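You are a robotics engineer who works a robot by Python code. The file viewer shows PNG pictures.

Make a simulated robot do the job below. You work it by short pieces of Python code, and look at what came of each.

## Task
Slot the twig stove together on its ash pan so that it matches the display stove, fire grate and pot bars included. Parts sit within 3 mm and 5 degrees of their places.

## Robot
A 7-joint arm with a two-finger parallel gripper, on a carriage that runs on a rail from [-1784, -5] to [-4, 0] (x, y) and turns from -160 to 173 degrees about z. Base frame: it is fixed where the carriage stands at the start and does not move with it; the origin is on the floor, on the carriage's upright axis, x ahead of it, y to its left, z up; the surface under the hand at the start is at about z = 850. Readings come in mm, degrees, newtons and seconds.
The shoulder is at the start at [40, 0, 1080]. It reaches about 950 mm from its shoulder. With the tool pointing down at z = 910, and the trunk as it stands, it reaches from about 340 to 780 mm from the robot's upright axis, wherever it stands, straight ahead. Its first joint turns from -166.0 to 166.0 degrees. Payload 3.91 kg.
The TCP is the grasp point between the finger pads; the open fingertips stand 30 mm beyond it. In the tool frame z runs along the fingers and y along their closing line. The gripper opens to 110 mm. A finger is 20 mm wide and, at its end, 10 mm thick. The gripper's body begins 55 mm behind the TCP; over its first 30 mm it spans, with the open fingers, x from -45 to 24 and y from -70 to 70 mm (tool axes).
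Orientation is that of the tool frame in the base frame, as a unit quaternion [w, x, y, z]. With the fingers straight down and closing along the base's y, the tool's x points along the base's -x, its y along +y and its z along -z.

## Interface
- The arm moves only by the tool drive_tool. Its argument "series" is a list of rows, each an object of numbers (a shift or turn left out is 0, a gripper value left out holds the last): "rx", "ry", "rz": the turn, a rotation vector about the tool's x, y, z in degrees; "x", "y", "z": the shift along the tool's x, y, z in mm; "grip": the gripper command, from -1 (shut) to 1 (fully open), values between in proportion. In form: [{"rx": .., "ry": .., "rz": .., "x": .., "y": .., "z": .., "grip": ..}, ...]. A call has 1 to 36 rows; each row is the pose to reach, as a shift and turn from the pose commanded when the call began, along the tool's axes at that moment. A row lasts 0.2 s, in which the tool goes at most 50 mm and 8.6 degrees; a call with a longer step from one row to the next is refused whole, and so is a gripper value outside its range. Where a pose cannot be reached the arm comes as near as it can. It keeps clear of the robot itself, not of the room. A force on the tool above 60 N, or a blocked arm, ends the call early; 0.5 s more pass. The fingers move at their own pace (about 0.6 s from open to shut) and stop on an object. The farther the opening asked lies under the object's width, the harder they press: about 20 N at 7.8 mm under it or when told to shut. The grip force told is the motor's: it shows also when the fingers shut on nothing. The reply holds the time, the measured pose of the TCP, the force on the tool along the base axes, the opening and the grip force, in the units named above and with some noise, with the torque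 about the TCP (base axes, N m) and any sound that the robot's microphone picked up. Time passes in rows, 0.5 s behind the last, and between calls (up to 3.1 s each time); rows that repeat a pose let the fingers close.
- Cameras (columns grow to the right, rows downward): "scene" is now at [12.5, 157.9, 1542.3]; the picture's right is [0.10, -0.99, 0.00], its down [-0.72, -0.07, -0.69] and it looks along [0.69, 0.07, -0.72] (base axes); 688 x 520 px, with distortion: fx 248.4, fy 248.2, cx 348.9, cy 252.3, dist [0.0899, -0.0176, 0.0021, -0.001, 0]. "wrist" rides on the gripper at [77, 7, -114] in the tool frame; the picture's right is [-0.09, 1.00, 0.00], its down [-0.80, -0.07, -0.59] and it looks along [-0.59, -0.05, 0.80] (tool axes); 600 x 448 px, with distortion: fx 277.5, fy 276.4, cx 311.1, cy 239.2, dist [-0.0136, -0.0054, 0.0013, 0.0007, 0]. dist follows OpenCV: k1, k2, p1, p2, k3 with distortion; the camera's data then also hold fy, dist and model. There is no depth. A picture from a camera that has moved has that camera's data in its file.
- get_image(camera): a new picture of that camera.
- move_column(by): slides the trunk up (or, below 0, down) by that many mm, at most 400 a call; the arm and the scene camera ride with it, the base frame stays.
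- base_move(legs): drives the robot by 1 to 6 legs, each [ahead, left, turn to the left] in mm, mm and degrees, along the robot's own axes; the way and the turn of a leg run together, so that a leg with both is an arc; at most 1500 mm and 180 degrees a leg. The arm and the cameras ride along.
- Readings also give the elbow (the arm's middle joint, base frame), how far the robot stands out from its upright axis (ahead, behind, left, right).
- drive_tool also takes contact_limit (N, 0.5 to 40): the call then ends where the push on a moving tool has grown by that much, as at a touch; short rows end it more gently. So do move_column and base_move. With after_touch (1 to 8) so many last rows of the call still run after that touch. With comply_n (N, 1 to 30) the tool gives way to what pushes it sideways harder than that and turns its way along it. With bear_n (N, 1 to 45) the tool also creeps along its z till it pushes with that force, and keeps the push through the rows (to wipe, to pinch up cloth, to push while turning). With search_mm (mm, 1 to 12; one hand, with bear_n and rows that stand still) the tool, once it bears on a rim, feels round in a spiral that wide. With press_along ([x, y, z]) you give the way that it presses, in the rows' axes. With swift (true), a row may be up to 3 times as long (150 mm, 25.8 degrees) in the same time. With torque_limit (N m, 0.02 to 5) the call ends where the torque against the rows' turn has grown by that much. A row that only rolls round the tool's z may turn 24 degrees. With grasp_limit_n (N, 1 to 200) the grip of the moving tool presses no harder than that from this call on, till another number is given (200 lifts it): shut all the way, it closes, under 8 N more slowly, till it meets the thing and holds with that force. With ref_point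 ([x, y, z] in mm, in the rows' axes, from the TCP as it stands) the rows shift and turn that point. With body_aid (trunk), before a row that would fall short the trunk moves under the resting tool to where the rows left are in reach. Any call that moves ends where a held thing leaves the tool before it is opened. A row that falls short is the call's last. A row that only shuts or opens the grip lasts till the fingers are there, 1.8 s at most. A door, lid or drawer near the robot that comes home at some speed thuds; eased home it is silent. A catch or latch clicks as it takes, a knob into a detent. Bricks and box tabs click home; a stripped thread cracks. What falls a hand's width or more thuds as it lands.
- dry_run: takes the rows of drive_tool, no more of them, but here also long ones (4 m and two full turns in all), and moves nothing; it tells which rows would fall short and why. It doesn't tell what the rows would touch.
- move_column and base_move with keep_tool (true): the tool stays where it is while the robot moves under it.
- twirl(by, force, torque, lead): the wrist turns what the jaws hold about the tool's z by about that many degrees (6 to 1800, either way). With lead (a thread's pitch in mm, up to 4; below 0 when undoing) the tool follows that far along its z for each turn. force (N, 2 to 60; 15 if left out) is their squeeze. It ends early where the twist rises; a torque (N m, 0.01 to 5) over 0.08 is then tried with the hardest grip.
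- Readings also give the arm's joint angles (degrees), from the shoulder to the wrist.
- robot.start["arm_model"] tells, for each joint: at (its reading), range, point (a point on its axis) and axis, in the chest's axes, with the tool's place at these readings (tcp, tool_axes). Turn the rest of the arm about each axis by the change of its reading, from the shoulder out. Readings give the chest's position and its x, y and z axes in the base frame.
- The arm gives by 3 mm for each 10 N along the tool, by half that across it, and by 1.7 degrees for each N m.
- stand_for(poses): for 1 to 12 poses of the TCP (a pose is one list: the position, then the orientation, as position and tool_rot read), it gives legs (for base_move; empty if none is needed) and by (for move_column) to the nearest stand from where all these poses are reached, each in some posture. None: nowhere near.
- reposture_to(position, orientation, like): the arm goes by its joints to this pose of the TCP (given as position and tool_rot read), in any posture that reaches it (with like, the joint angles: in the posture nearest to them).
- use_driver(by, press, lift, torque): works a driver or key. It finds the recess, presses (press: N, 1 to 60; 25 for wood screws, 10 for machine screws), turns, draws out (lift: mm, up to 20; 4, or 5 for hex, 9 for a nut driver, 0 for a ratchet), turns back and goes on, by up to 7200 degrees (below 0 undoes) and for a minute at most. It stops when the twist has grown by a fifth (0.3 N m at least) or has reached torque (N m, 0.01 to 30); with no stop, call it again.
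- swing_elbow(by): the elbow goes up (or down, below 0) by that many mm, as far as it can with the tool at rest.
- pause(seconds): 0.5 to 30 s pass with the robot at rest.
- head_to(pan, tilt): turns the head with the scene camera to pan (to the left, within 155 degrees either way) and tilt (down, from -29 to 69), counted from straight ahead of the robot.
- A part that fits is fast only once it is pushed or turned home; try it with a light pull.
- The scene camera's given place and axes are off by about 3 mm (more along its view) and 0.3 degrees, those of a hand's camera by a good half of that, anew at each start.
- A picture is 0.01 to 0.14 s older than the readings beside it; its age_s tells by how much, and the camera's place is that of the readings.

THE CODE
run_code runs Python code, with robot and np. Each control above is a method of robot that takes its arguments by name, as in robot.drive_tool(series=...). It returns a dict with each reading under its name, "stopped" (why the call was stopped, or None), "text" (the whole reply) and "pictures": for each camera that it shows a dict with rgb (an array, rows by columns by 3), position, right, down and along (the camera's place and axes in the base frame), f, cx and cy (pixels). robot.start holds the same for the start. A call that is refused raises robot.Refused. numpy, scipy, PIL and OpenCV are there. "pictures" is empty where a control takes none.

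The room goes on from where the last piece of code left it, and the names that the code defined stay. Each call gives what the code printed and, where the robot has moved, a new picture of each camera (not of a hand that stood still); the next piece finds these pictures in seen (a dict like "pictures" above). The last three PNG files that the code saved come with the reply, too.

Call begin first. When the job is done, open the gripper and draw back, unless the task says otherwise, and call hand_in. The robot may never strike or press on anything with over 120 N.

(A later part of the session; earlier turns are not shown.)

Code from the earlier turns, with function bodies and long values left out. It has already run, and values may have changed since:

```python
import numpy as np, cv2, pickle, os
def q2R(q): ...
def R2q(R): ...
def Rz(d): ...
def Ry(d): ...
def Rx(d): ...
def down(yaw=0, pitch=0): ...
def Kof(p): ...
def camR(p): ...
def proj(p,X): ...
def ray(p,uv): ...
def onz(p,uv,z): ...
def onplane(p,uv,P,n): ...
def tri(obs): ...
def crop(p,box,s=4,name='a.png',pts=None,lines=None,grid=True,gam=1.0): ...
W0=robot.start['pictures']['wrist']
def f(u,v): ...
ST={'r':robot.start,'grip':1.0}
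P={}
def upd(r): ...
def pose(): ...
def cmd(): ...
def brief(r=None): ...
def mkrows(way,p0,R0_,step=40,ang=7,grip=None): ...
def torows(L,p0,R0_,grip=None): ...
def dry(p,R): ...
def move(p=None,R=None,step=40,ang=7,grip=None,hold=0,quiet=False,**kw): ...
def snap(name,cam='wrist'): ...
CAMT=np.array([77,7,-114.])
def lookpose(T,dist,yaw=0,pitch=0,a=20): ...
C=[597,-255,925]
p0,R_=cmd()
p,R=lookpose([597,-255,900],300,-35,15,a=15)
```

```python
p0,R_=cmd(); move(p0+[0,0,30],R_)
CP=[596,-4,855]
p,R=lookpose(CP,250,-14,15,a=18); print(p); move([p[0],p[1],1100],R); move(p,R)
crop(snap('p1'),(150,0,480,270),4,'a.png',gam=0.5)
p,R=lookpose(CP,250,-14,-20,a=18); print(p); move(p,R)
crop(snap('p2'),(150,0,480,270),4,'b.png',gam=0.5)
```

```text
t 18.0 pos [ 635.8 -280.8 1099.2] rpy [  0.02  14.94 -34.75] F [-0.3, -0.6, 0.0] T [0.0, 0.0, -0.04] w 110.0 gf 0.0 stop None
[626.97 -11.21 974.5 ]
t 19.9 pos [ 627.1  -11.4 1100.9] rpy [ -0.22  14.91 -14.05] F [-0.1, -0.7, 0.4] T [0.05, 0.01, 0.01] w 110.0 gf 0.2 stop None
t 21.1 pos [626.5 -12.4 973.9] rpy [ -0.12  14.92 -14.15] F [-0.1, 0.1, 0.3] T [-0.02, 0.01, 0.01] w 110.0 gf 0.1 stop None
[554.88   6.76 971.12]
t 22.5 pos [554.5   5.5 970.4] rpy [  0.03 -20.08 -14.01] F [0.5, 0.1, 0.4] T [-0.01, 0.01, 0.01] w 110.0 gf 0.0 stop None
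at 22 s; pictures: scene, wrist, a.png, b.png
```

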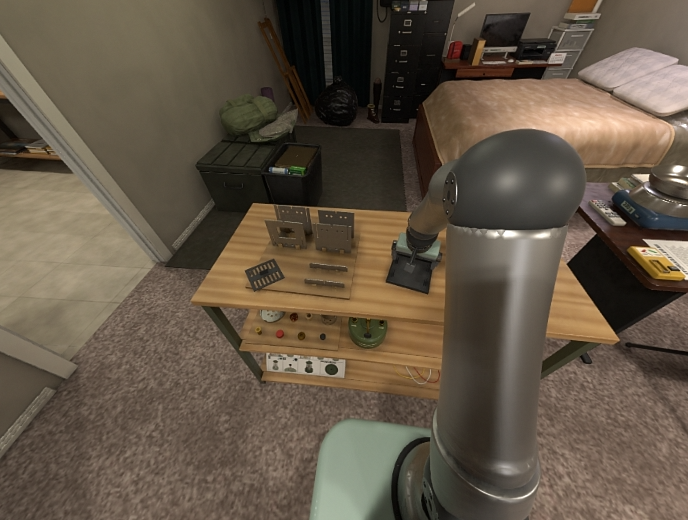

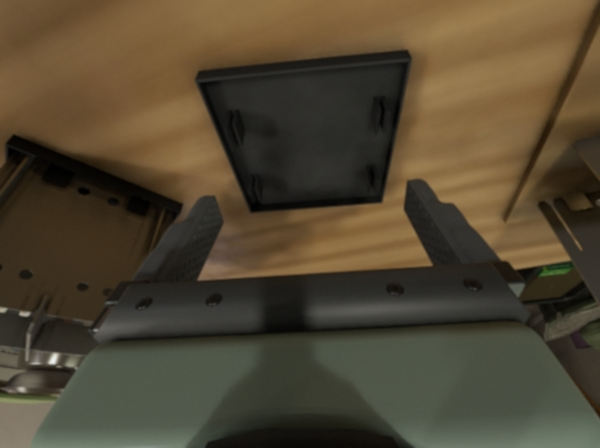

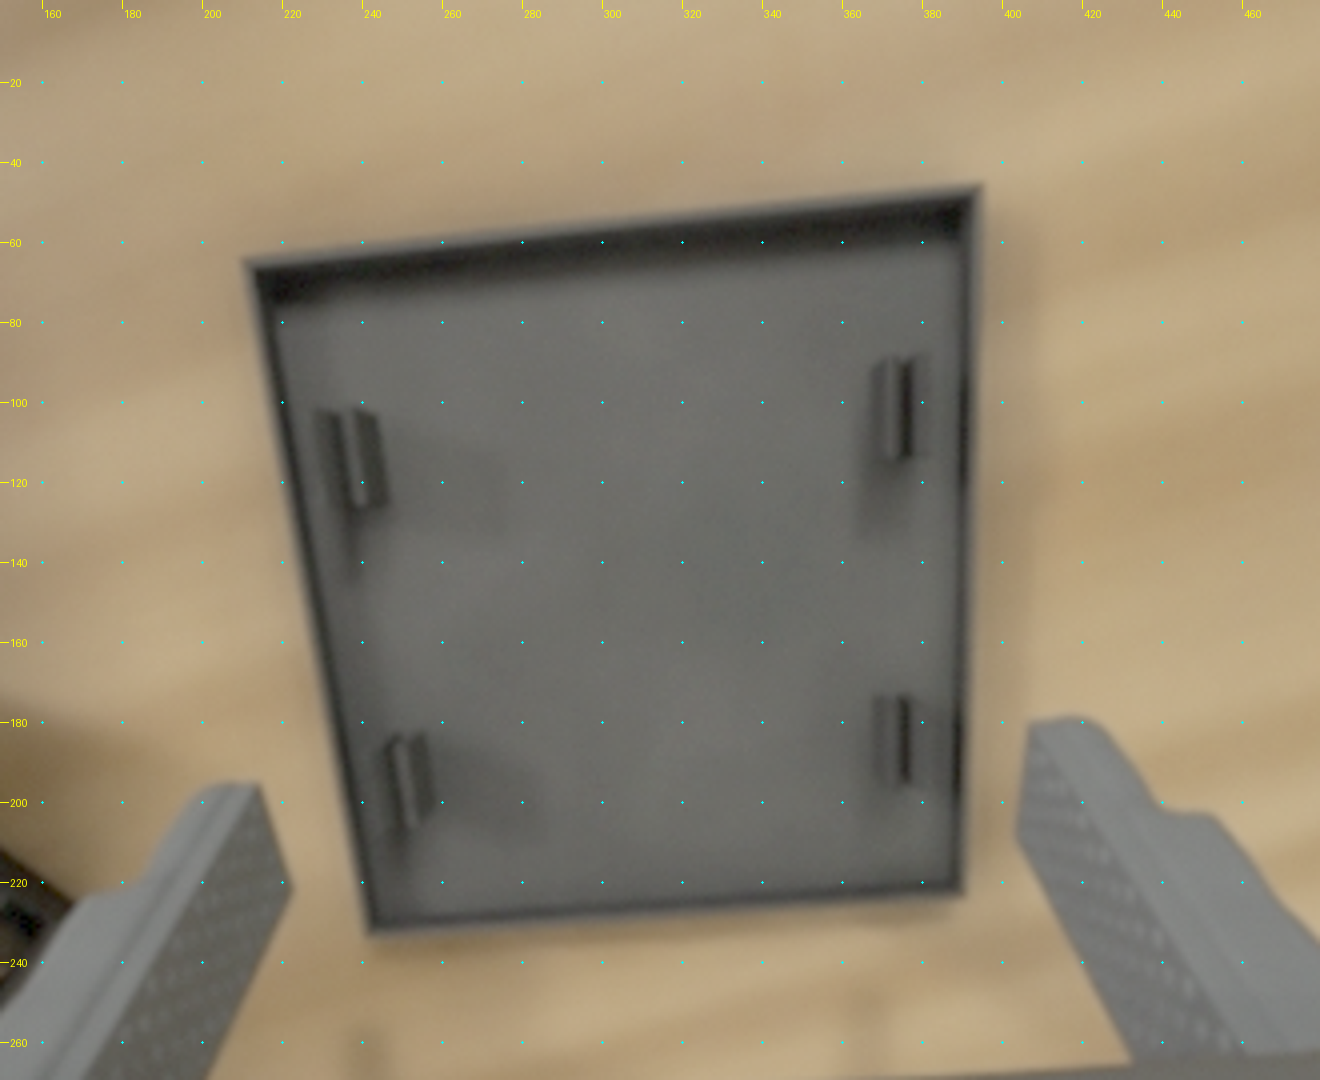

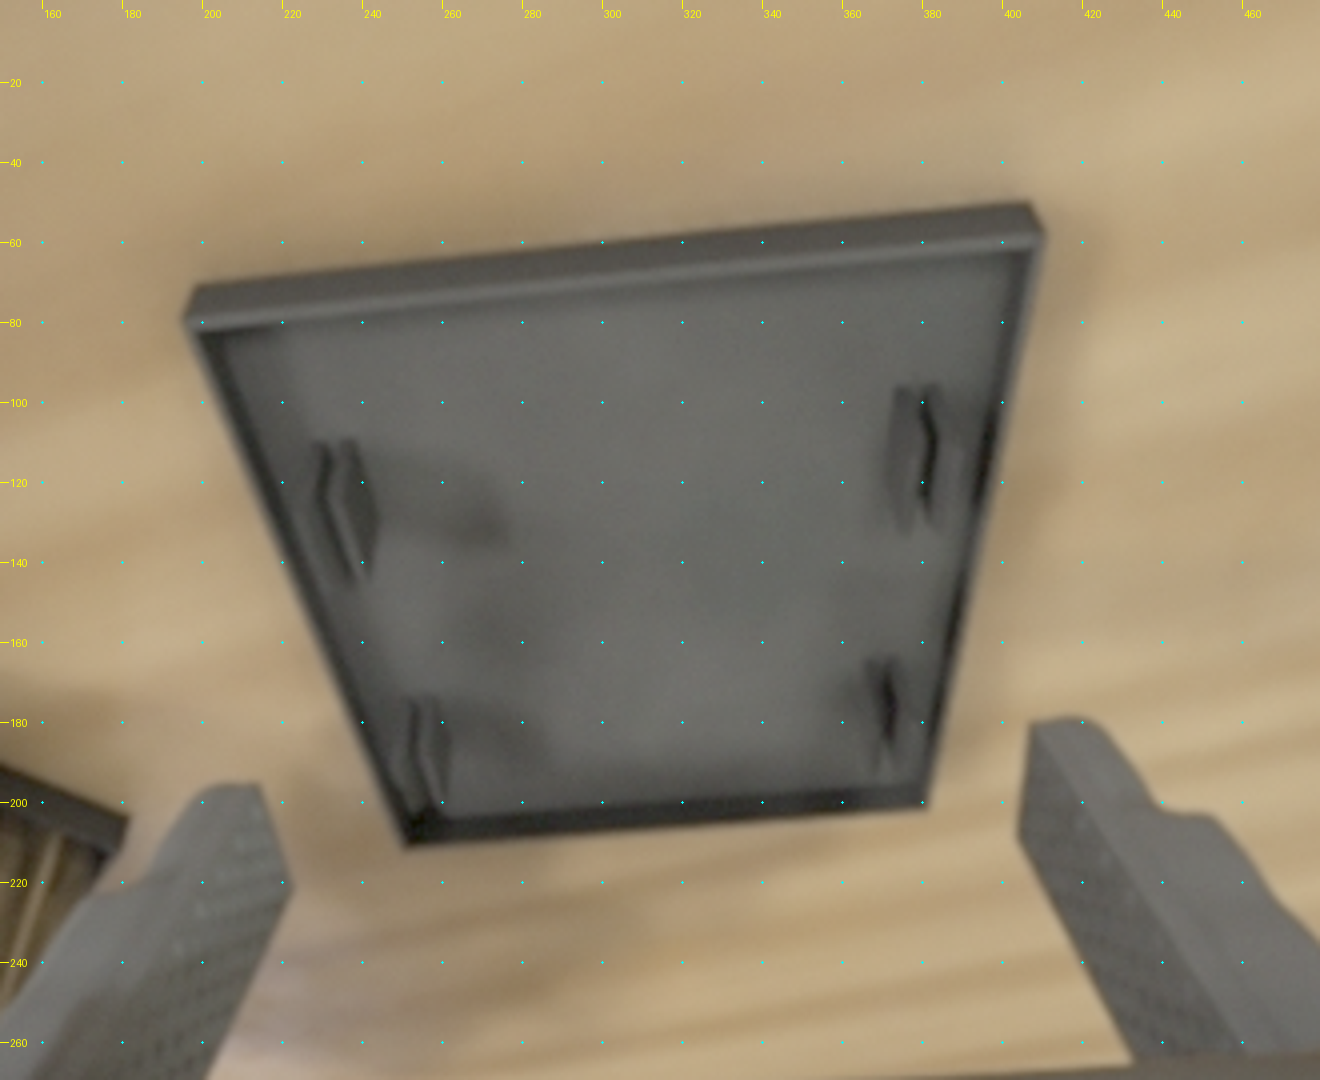

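```python
u=Rz(-14)@np.array([1,0,0.]); v=Rz(-14)@np.array([0,1,0.])
for nm,sg,fn in [('p3',1,'a.png'),('p4',-1,'b.png')]:
    T=np.array([596,-4,865])+sg*55*v
    R=down(-14,8)
    c=T-u*25+np.array([0,0,185]); p=c-R@CAMT; print(p)
    move(p,R)
    crop(snap(nm),(200,0,420,240),5,fn,gam=0.5)
```

```text
[641.95  34.01 926.39]
t 23.8 pos [641.8  33.8 925.9] rpy [ -0.27   7.83 -14.07] F [0.1, -0.7, 0.4] T [-0.02, 0.01, 0.04] w 110.0 gf 0.0 stop None
[615.33 -72.72 926.39]
t 24.9 pos [615.4 -71.2 923.8] rpy [ -0.02   7.74 -13.94] F [-0.7, 0.6, -0.8] T [0.02, -0.01, 0.01] w 110.0 gf 0.1 stop None
at 25 s; pictures: scene, wrist, a.png, b.png
```

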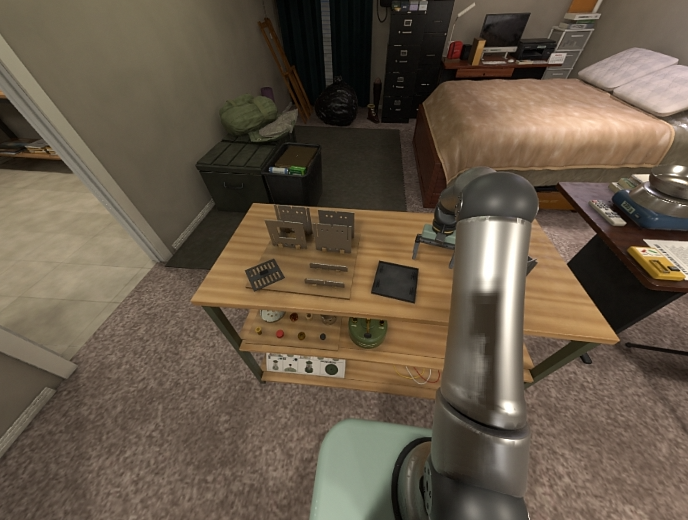

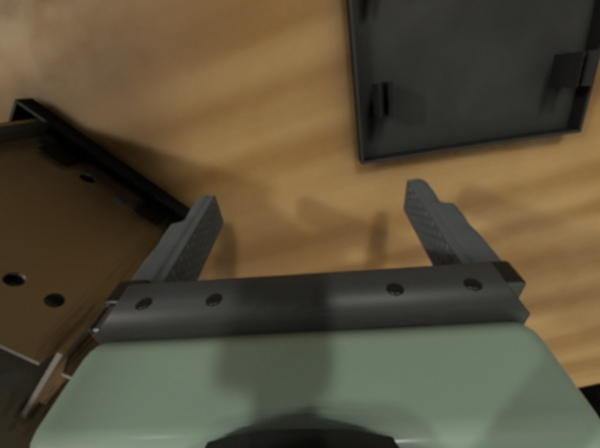

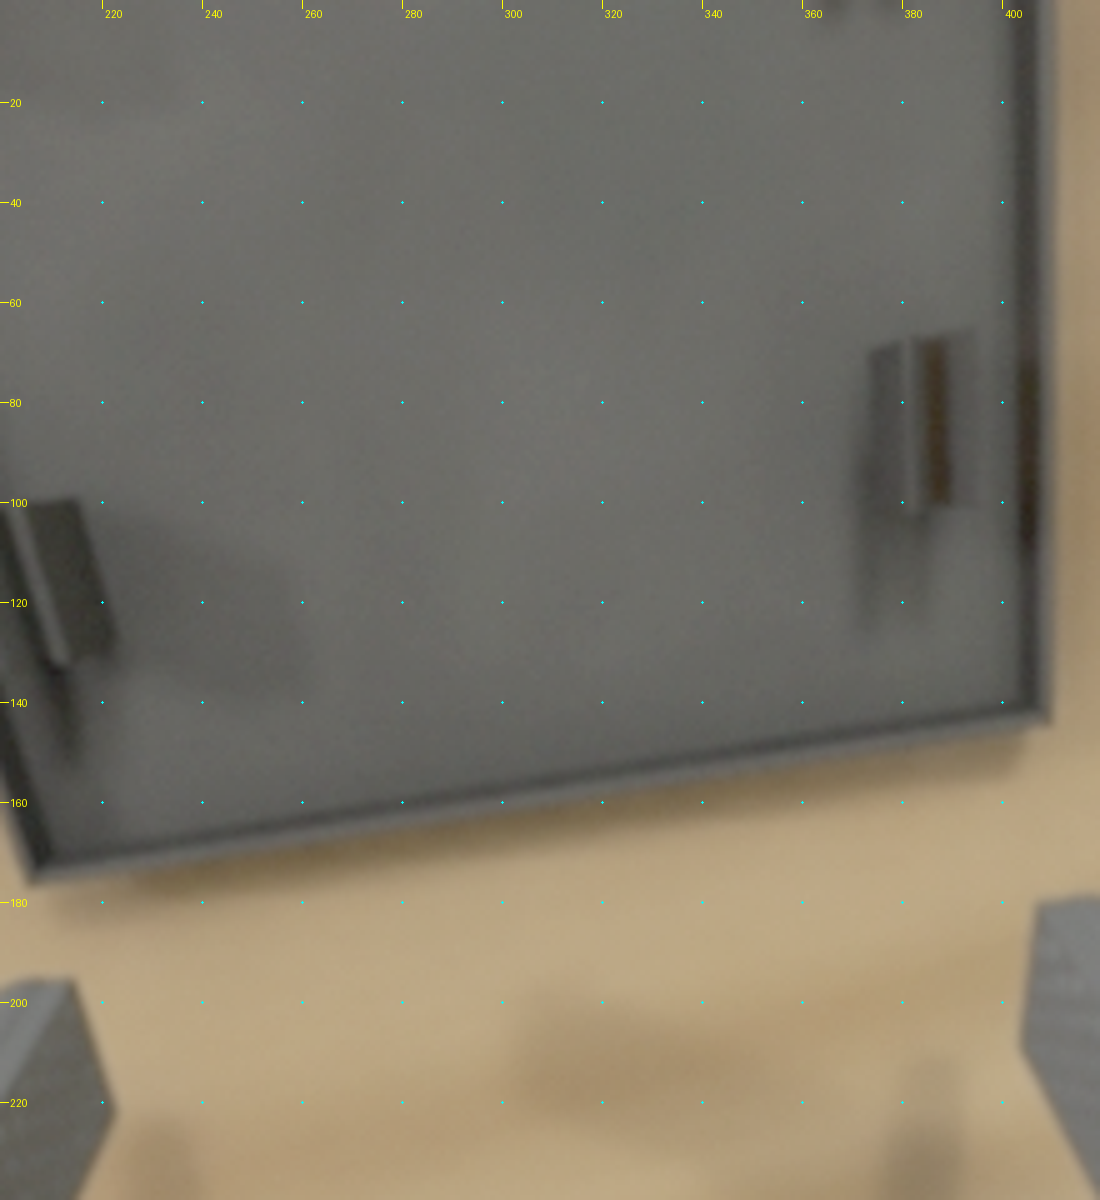

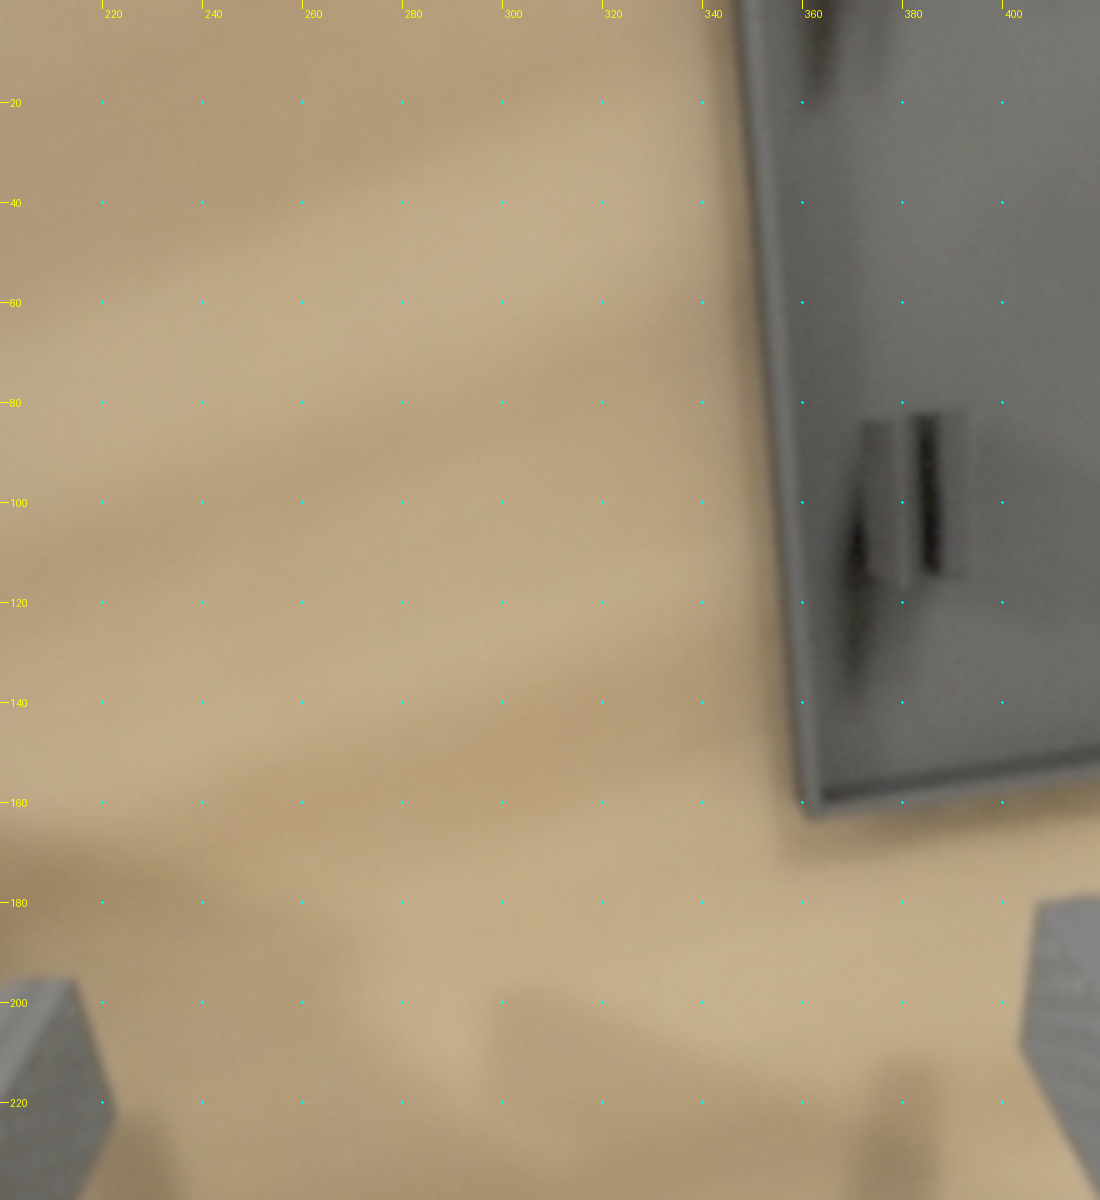

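```python
print(ST['r']['text'])
for a,b,c in [((210.5,64.3),(195.3,79.5),'a'),((395.3,45.3),(410.5,57.5),'b'),((390.5,223.5),(382,202),'c'),((241,233.5),(250,212),'d')]:
    print(c,tri([(P['p1'],a),(P['p2'],b)]))
print('p3',onz(P['p3'],[(205,176.5),(410,144.5)],860)); print('p4',onz(P['p4'],[(360.5,163.5),(582,131)],860))
p0,R_=cmd(); move(p0+[0,40,90],R_)
sc=snap('s1','scene')
crop(sc,(330,220,460,320),8,'a.png')
```

```text
time: 24.9
position: [615.4, -71.2, 923.8]
tool_rot: [-0.067, 0.121, 0.99, 0.008]
wrist_force: [-0.7, 0.6, -0.8]
torque: [0.02, -0.01, 0.01]
gripper_width: 110.0
grip_force: 0.1
joint angles: [4.2, 45.9, -5.1, 81.7, 5.1, 60.3, 3.2]
elbow: [336.6, -24.5, 1316.1]
joints allow a turn about the tool's z of: [200.0, -210.0]
trunk travel left (down, up): [-525.0, 65.0]
robot x, y, heading: [2.5, -0.9, 0.0]
stands out: [694.0, 1994.0, 249.0, 209.0]
chest position: [-0.2, -0.3, 1078.8]
chest axes: [[1.0, 0.0001, -0.0001], [-0.0001, 1.0, -0.0002], [0.0001, 0.0002, 1.0]]
head pan, tilt: [5.7, 46.2]
a (array([513.31, -57.59, 862.44]), [0.99, 1.12])
b (array([547.78,  77.32, 861.95]), [0.88, 1.01])
c (array([682.23,  42.52, 862.38]), [0.08, 0.07])
d (array([647.56, -92.02, 862.47]), [0.74, 0.64])
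p3 [[612.11 -36.11 860.  ]
 [636.98 102.79 860.  ]]
p4 [[612.94 -35.39 860.  ]
 [637.82 105.35 860.  ]]
t 25.9 pos [ 614.9  -34.4 1016.1] rpy [ -0.15   7.72 -14.17] F [-0.5, 0.1, 0.7] T [-0.01, -0.03, -0.03] w 110.0 gf 0.1 stop None
at 26 s; pictures: scene, wrist, a.png
```

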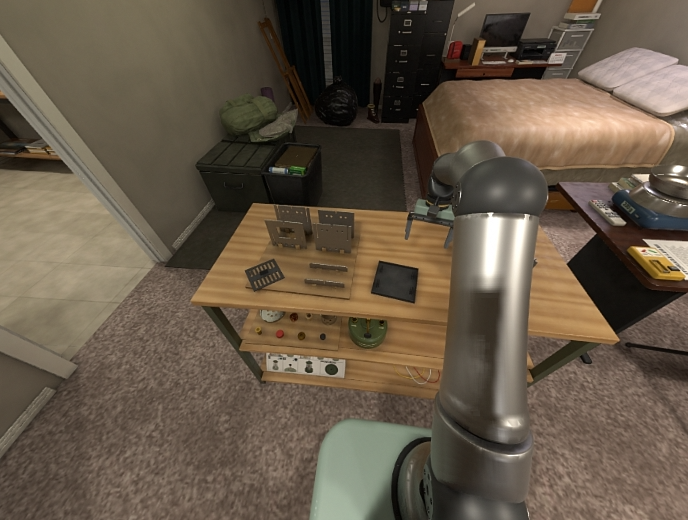

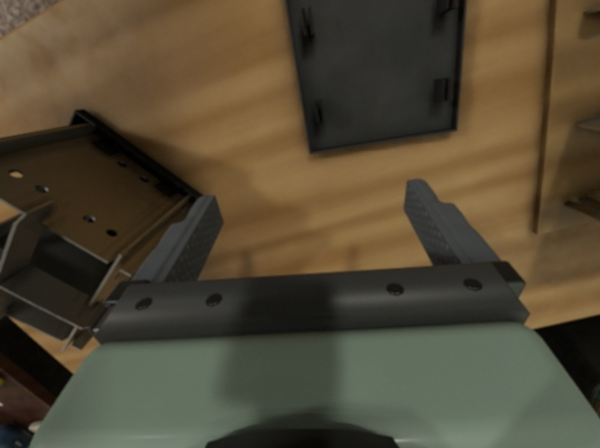

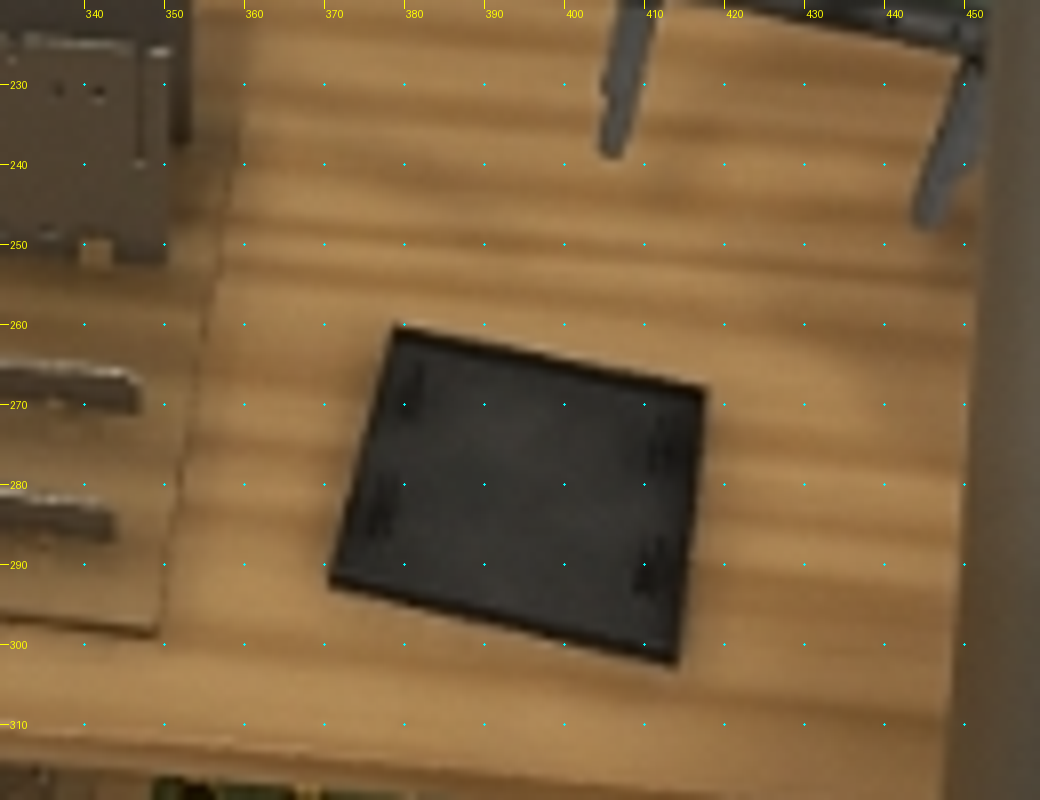

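```python
p0,R_=cmd(); move([p0[0],p0[1],1100],R_)
move([500,290,1100],down(0,-10))
snap('r1')
crop(P['r1'],(130,0,600,290),3,'a.png',gam=0.7)
print(dry([520,460,1100],down(0,-10)))
move([520,460,1100],down(0,-10))
snap('r2')
crop(P['r2'],(40,0,510,290),3,'b.png',gam=0.7)
```

```text
t 26.9 pos [ 616.   -33.4 1098.9] rpy [ -0.14   7.73 -14.06] F [0.4, 0.3, -0.4] T [0.0, -0.04, 0.01] w 110.0 gf 0.0 stop None
t 29.2 pos [ 499.2  288.  1098.7] rpy [  0.12 -10.1   -0.01] F [-0.4, -1.5, 0.8] T [0.01, -0.05, -0.01] w 110.0 gf 0.0 stop None
every row is in reach
t 30.7 pos [ 518.7  459.3 1098.3] rpy [ -0.12 -10.1    0.01] F [-0.1, 0.1, 0.4] T [-0.01, 0.0, 0.08] w 110.0 gf 0.2 stop None
at 31 s; pictures: scene, wrist, a.png, b.png
```

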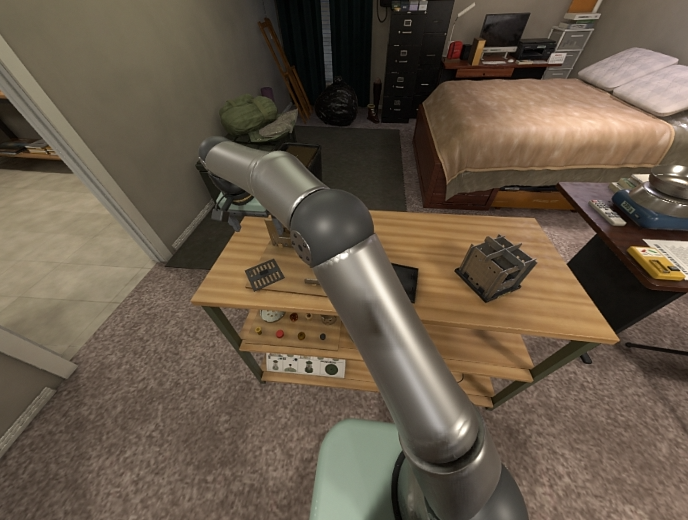

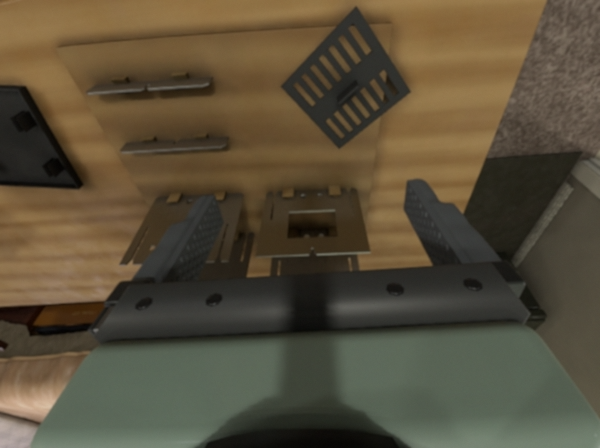

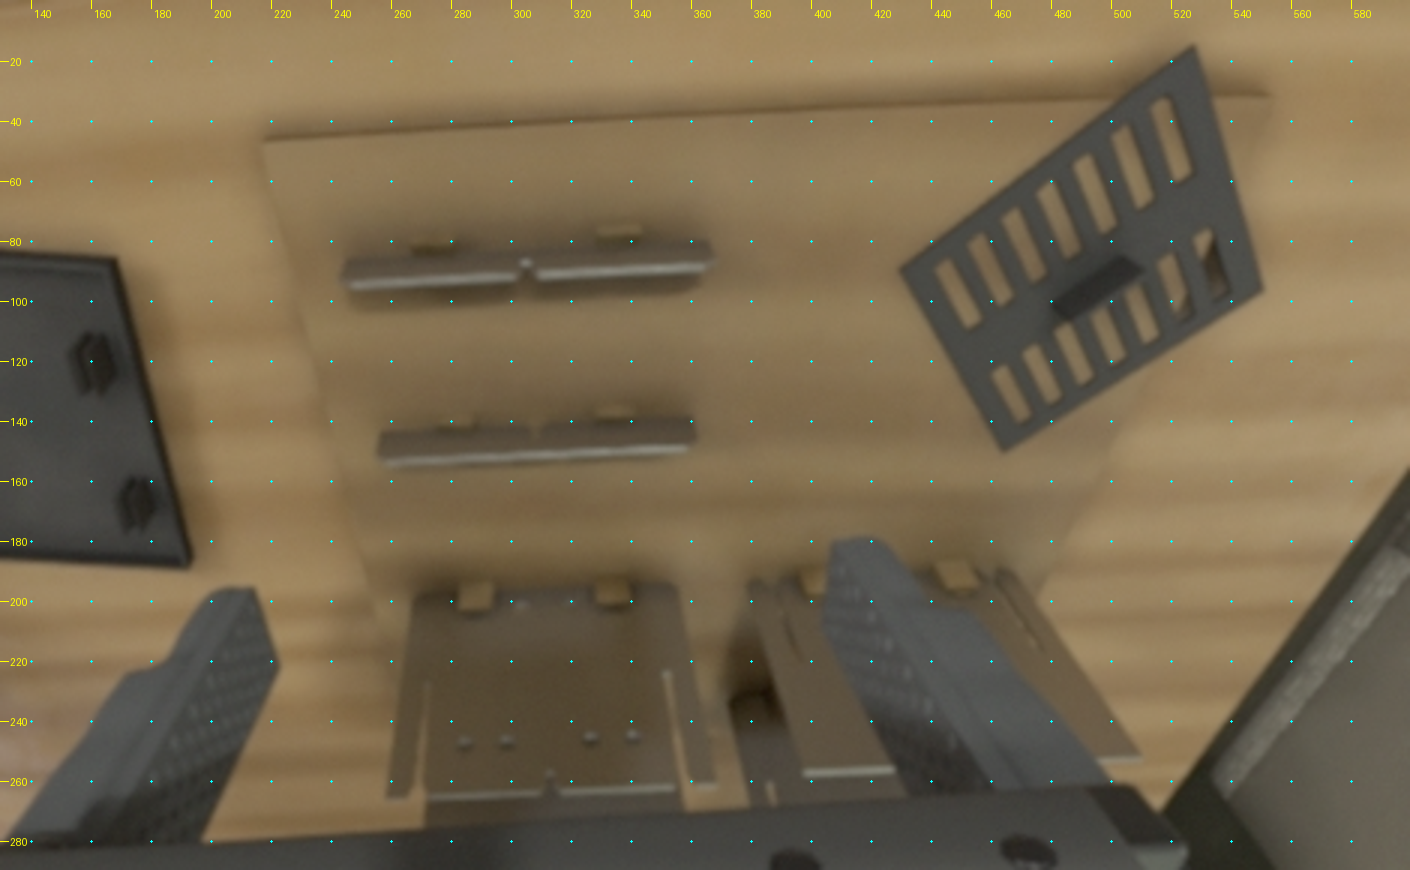

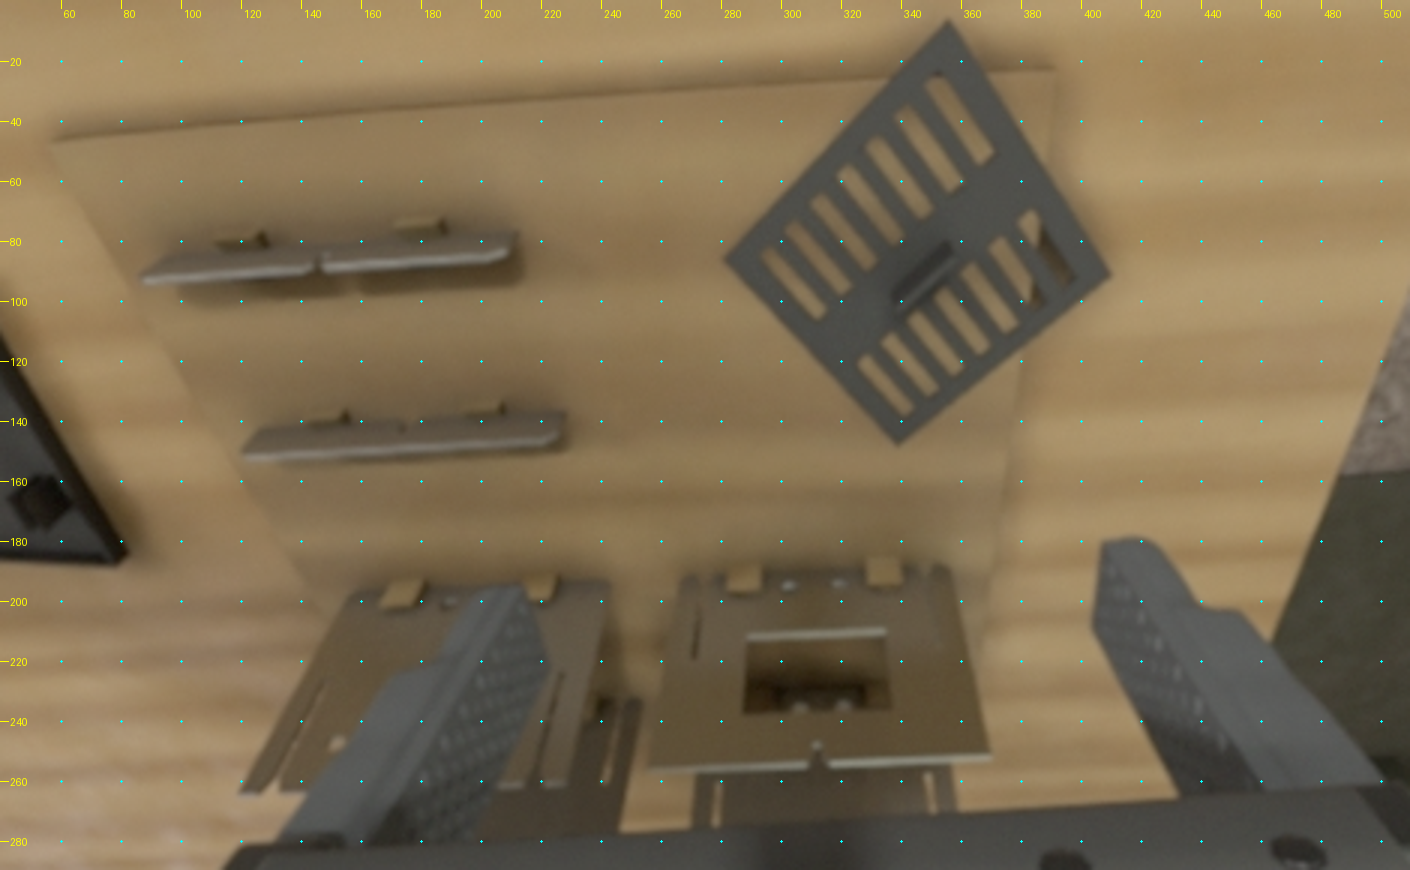

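```python
A,B=P['r1'],P['r2']
for n,a,b in [('g1',(528,14),(355.5,5.5)),('g2',(429,89.5),(280.5,85.5)),('g3',(464,150.5),(338.5,148)),('g4',(551,96.5),(410,91)),
 ('barA l',(246,95),(87,93.5)),('barA r',(364,88.5),(208,84.5)),('barB l',(258,154),(121,152)),('barB r',(359,149),(224,146.5)),
 ('side1 tl',(258.5,265.5),(120,264)),('side1 tr',(368.5,261.5),(228,261)),('door tl',(397.5,257.5),(255.5,256.5)),('door tr',(510,252),(370,252)),('board',(217,47),(56,47)),('board2',(553,31.5),(391,23.5))]:
    print(n,tri([(A,a),(B,b)]))
for pp,pit in [([700,290,1080],0),([720,290,1080],10),([640,440,1080],-5),([680,420,1080],0)]:
    print(pp,dry(pp,down(0,pit)))
```

```text
g1 (array([461.76, 509.05, 860.85]), [0.85, 0.85])
g2 (array([526.03, 426.8 , 858.94]), [0.38, 0.38])
g3 (array([608.36, 490.49, 859.86]), [0.35, 0.36])
g4 (array([544.71, 573.22, 860.07]), [0.35, 0.35])
barA l (array([505.05, 223.22, 883.55]), [0.54, 0.56])
barA r (array([514.05, 350.32, 871.15]), [0.11, 0.11])
barB l (array([574.47, 220.46, 883.37]), [0.24, 0.24])
barB r (array([584.28, 346.8 , 875.44]), [0.24, 0.24])
side1 tl (array([668.83, 211.46, 985.06]), [0.24, 0.24])
side1 tr (array([673.99, 346.54, 986.86]), [0.56, 0.57])
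door tl (array([669.97, 381.07, 986.5 ]), [0.32, 0.32])
door tr (array([675.23, 516.06, 986.18]), [0.69, 0.71])
board (array([464.41, 198.8 , 855.94]), [0.65, 0.67])
board2 (array([479.44, 545.35, 855.75]), [0.95, 0.95])
[700, 290, 1080] would fall short: row 1 (row 1: the arm is stretched; short by 10.0 mm and 0.0 degrees; the last pose is in reach with the trunk moved by 50.0 mm; with body_aid the robot looks for a place from which the rows are in reach)
[720, 290, 1080] would fall short: row 1 (row 1: the arm is stretched; short by 88.0 mm and 6.0 degrees; no clear posture reaches the last pose from here; with body_aid the robot looks for a place from which the rows are in reach)
[640, 440, 1080] would fall short: row 1 (row 1: the arm is stretched; short by 18.0 mm and 1.0 degrees; no clear posture reaches the last pose from here; it does with the tool turned by [21.0, -21.0, 2.0] degrees about the base axes; with body_aid the robot looks for a place from which the rows are in reach)
[680, 420, 1080] would fall short: row 1 (row 1: the arm is stretched; short by 63.0 mm and 3.0 degrees; no clear posture reaches the last pose from here; it does with the tool turned by [21.0, -21.0, 0.0] degrees about the base axes; with body_aid the robot looks for a place from which the rows are in reach)
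at 31 s; pictures: scene, wrist
```

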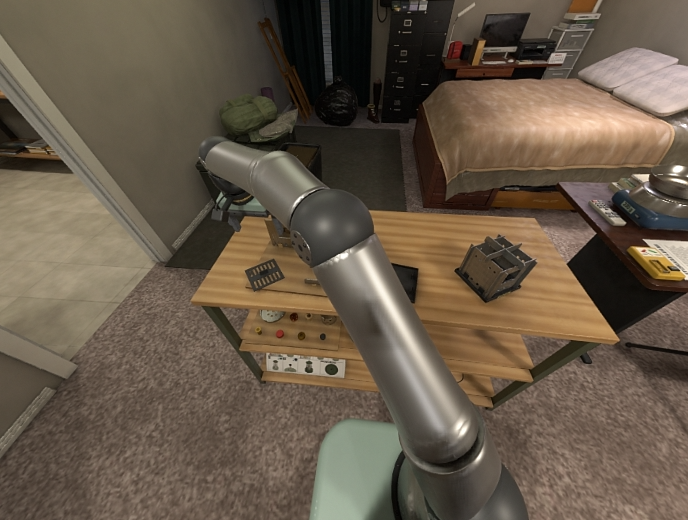

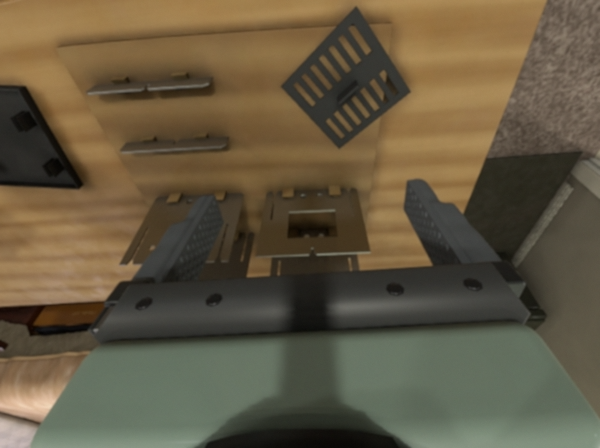

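```python
r=upd(robot.move_column(by=60)); ST['cmd']=None; brief()
for pp,pit in [([620,420,1080],-15),([650,280,1080],-10)]:
    print(pp,dry(pp,down(0,pit)))
move([620,420,1080],down(0,-15)); snap('r3')
crop(P['r3'],(130,40,450,290),4,'a.png',gam=0.7)
move([650,280,1080],down(0,-10)); snap('r4')
crop(P['r4'],(200,40,520,290),4,'b.png',gam=0.7)
```

```text
t 32.0 pos [ 519.7  457.6 1160.3] rpy [  0.  -10.1   0. ] F [-0.1, 0.6, 0.2] T [-0.01, -0.01, 0.03] w 110.0 gf 0.1 stop None
[620, 420, 1080] every row is in reach
[650, 280, 1080] every row is in reach
t 33.2 pos [ 619.4  419.8 1079.5] rpy [ -0.02 -14.82   0.12] F [0.4, -0.1, -0.4] T [0.04, -0.04, 0.0] w 110.0 gf 0.1 stop None
t 34.5 pos [ 648.1  281.5 1079.4] rpy [ 0.11 -9.98  0.11] F [-0.1, 0.5, -0.2] T [0.0, 0.0, -0.02] w 110.0 gf 0.1 stop None
at 34 s; pictures: scene, wrist, a.png, b.png
```

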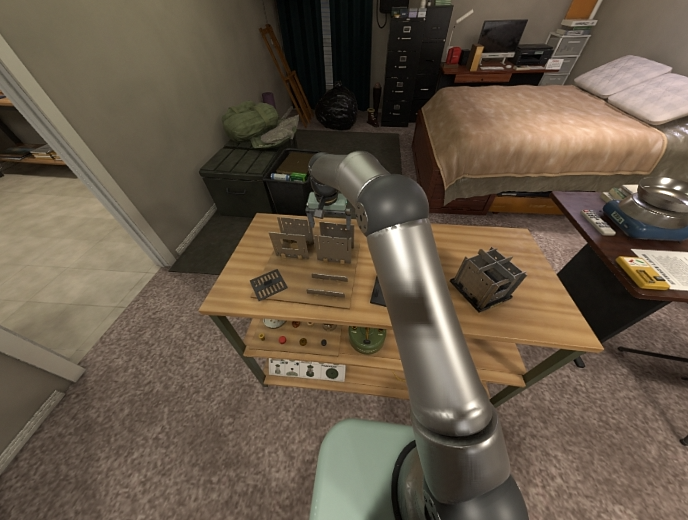

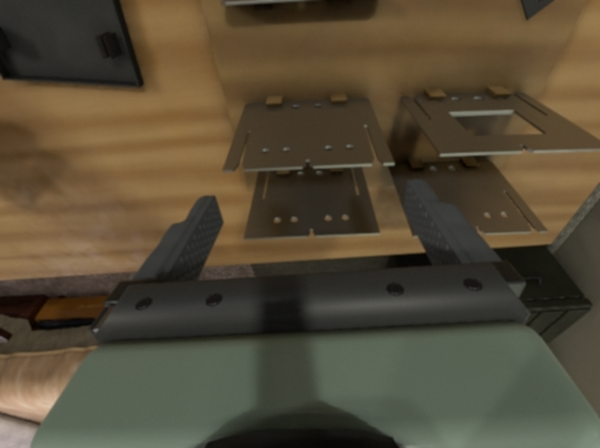

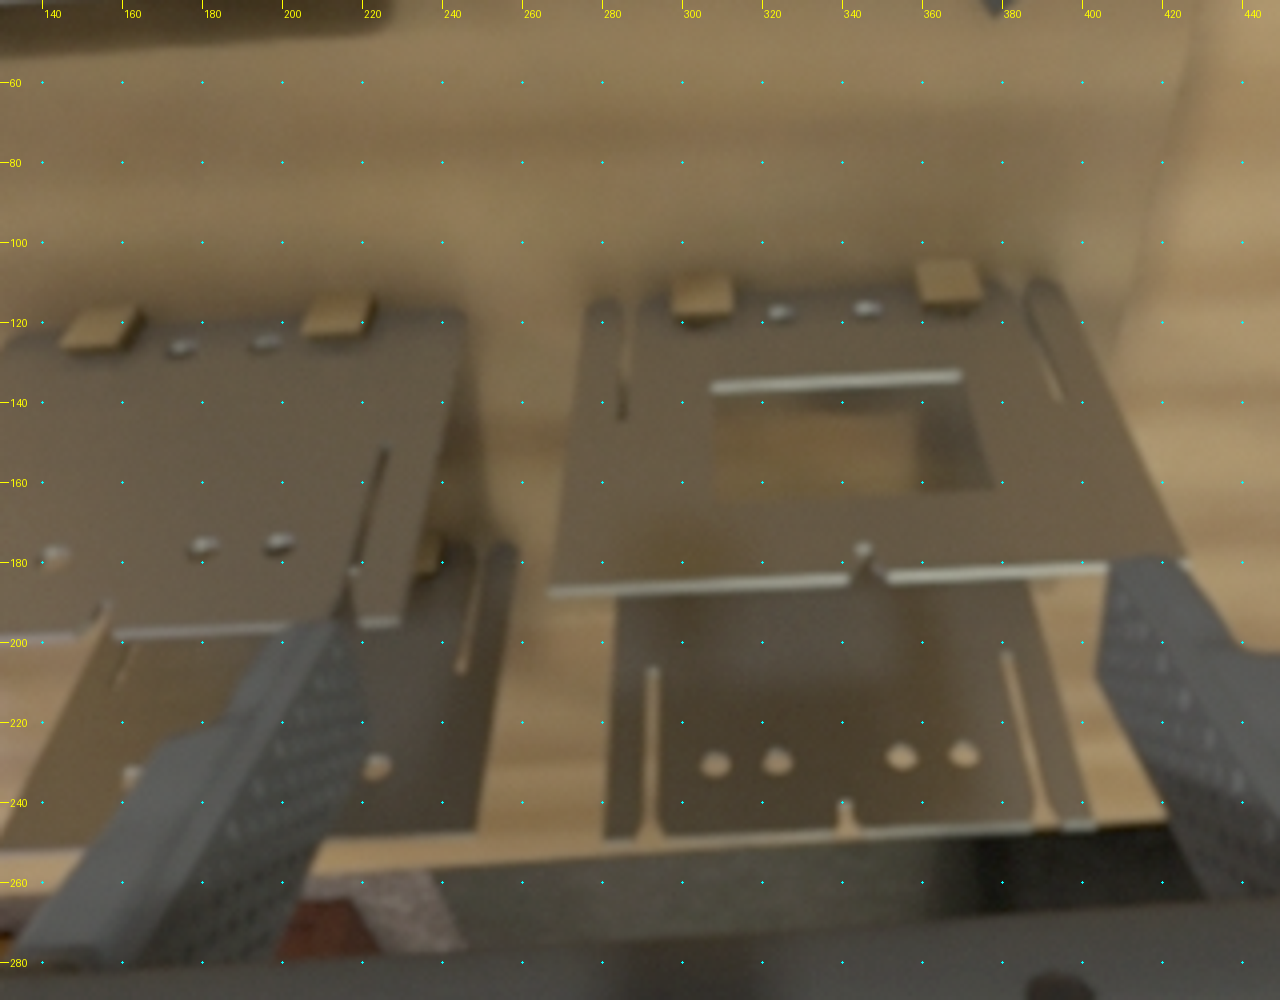

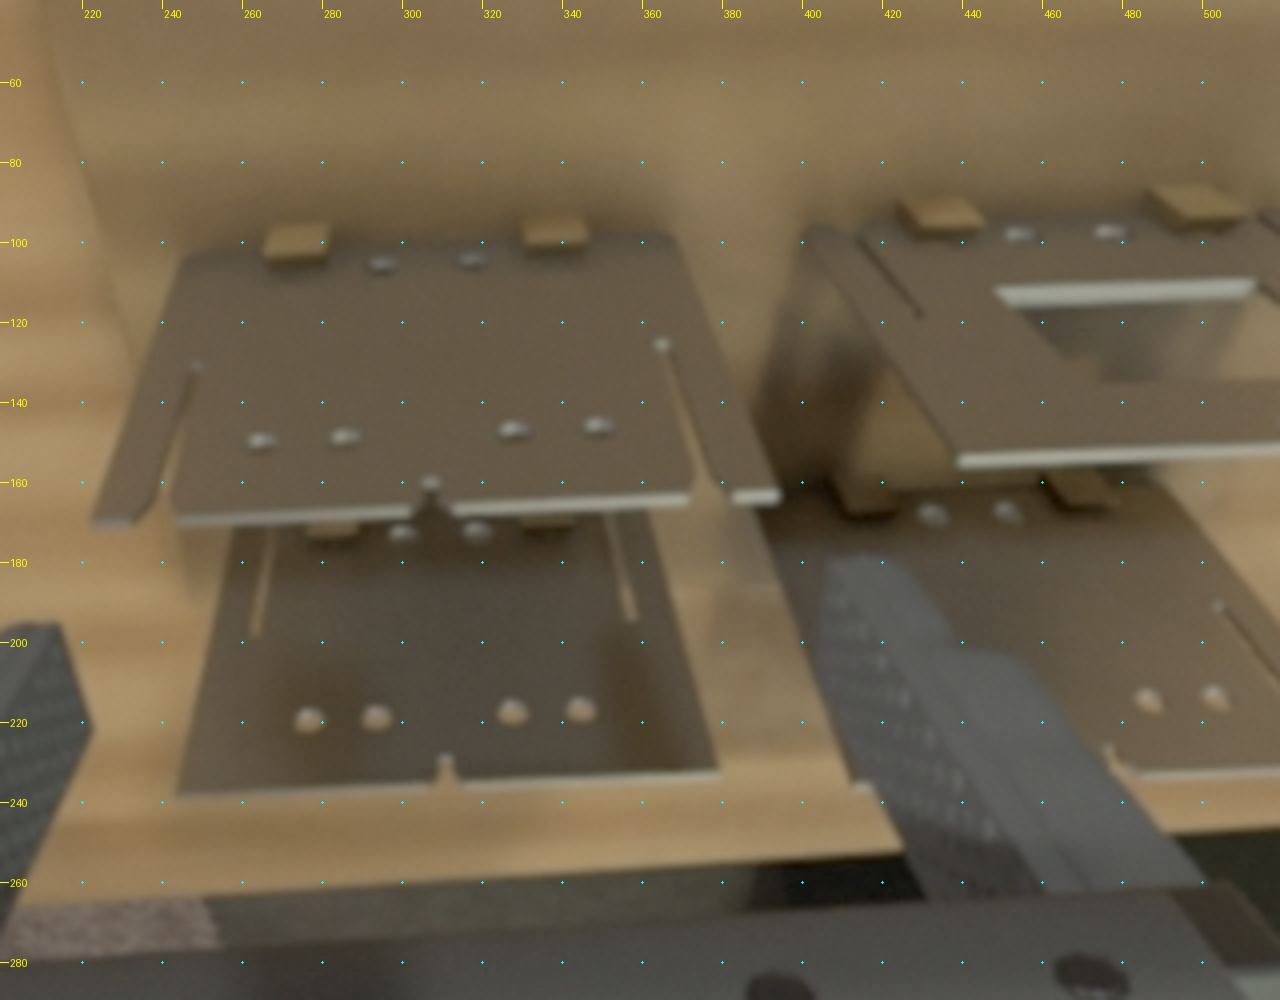

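```python
A,B=P['r3'],P['r4']
for n,a,b in [('back tr',(248.5,247.5),(379.5,233.3)),('back tl',(124,252.5),(243.5,238)),('s2 tl',(280.3,249),(412.5,236.3)),('s2 notch',(340.7,240),(476.7,226.5)),('s2 slot',(381,203),(504,191)),
 ('s2 h3',(355,228.5),(486.5,214.3)),('s2 h4',(370.5,228),(503,213.5)),('s1 tr',(229.5,195),(394.5,163.3)),('s1 slotend',(225.5,152),(365,125.3)),('s1 h4',(199,175),(349,145.8)),('s1 h3',(180,175.7),(327.7,146.7)),('door tl',(266.7,187.7),(439,154.7)),('door notch',(345.3,176.7),(523,146)),('s1 br',(246,117),(368,98)),('back slotend',(244.7,207.5),(357.5,194))]:
    X,e=tri([(A,a),(B,b)]); print(n,X,e)
for pp,yaw,pit in [([760,130,1090],90,-25),([780,150,1080],150,20),([790,200,1070],170,25),([800,150,1070],180,25),([800,150,1070],-180,25),([760,280,1070],160,25)]:
    print(pp,yaw,pit,down(yaw,pit)[:,2],dry(pp,down(yaw,pit)))
```

```text
back tr [754.75 342.97 985.86] [0.64, 0.71]
back tl [742.22 209.17 991.08] [1.07, 1.18]
s2 tl [762.75 377.03 985.2 ] [0.86, 0.95]
s2 notch [764.   445.14 976.81] [0.49, 0.54]
s2 slot [764.93 500.28 921.48] [0.34, 0.37]
s2 h3 [764.7  463.13 959.8 ] [0.09, 0.1]
s2 h4 [765.63 481.13 959.62] [0.28, 0.31]
s1 tr [675.17 346.96 987.56] [0.33, 0.36]
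s1 slotend [671.78 333.27 924.75] [0.13, 0.14]
s1 h4 [671.88 314.26 959.8 ] [0.46, 0.49]
s1 h3 [671.18 296.1  959.41] [0.57, 0.61]
door tl [671.02 380.73 986.78] [0.33, 0.36]
door notch [672.3  448.87 979.84] [0.98, 1.07]
s1 br [670.95 346.35 858.67] [0.4, 0.41]
back slotend [755.09 329.94 920.61] [0.02, 0.02]
[760, 130, 1090] 90 -25 [ 0.    0.42 -0.91] every row is in reach
[780, 150, 1080] 150 20 [ 0.3  -0.17 -0.94] every row is in reach
[790, 200, 1070] 170 25 [ 0.42 -0.07 -0.91] every row is in reach
[800, 150, 1070] 180 25 [ 0.42 -0.   -0.91] every row is in reach
[800, 150, 1070] -180 25 [ 0.42  0.   -0.91] every row is in reach
[760, 280, 1070] 160 25 [ 0.4  -0.14 -0.91] every row is in reach
at 34 s; pictures: scene, wrist
```

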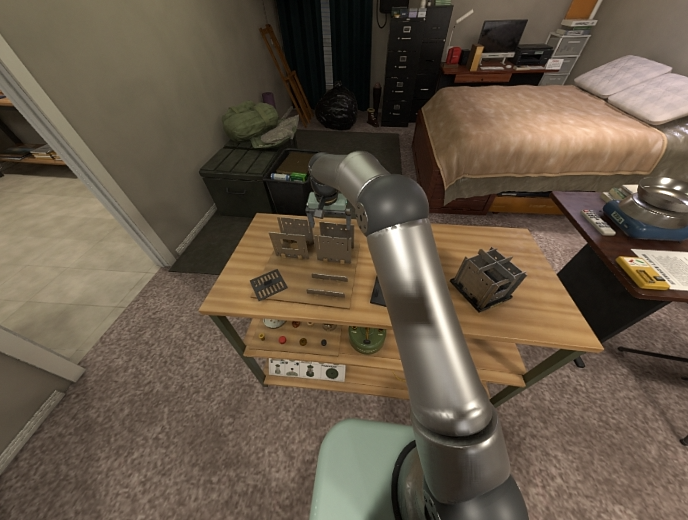

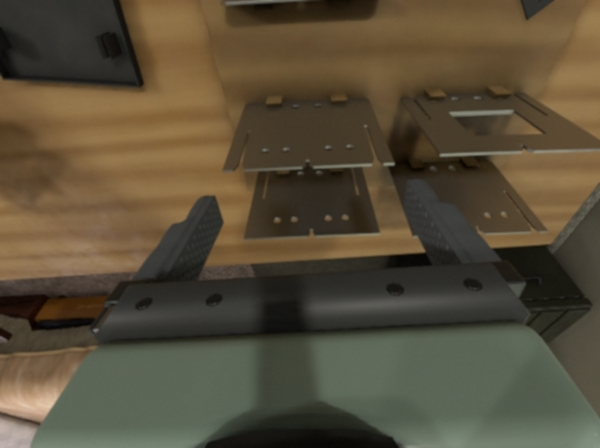

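```python
move([650,200,1100],down(0,-10))
move([730,180,1080],down(90,-25)); snap('r5')
crop(P['r5'],(150,20,470,290),4,'a.png',gam=0.7)
pp=[800,200,1070];R=down(150,20);print(dry(pp,R))
pp=[800,200,1070];R=down(160,28);print(dry(pp,R))
move(pp,R); snap('r6')
crop(P['r6'],(0,0,450,290),3,'b.png',gam=0.7)
```

```text
t 35.5 pos [ 650.4  201.8 1099.4] rpy [ 0.11 -9.98  0.11] F [0.2, 0.1, 0.2] T [-0.02, 0.02, -0.01] w 110.0 gf 0.0 stop None
t 38.5 pos [ 729.2  182.6 1078.7] rpy [  0.04 -25.    89.83] F [-0.5, 0.7, -0.5] T [0.0, -0.03, -0.05] w 110.0 gf 0.2 stop None
would fall short: row 1 (row 1: the arm is stretched; short by 35.0 mm and 33.0 degrees; no clear posture reaches the last pose from here; it does with the tool turned by [24.0, -14.0, 10.0] degrees about the base axes; with body_aid the robot looks for a place from which the rows are in reach)
every row is in reach
t 41.6 pos [ 800.9  202.  1068.2] rpy [ -0.13  27.94 159.92] F [-0.1, 0.4, 0.1] T [0.0, -0.02, -0.02] w 110.0 gf 0.0 stop None
at 42 s; pictures: scene, wrist, a.png, b.png
```

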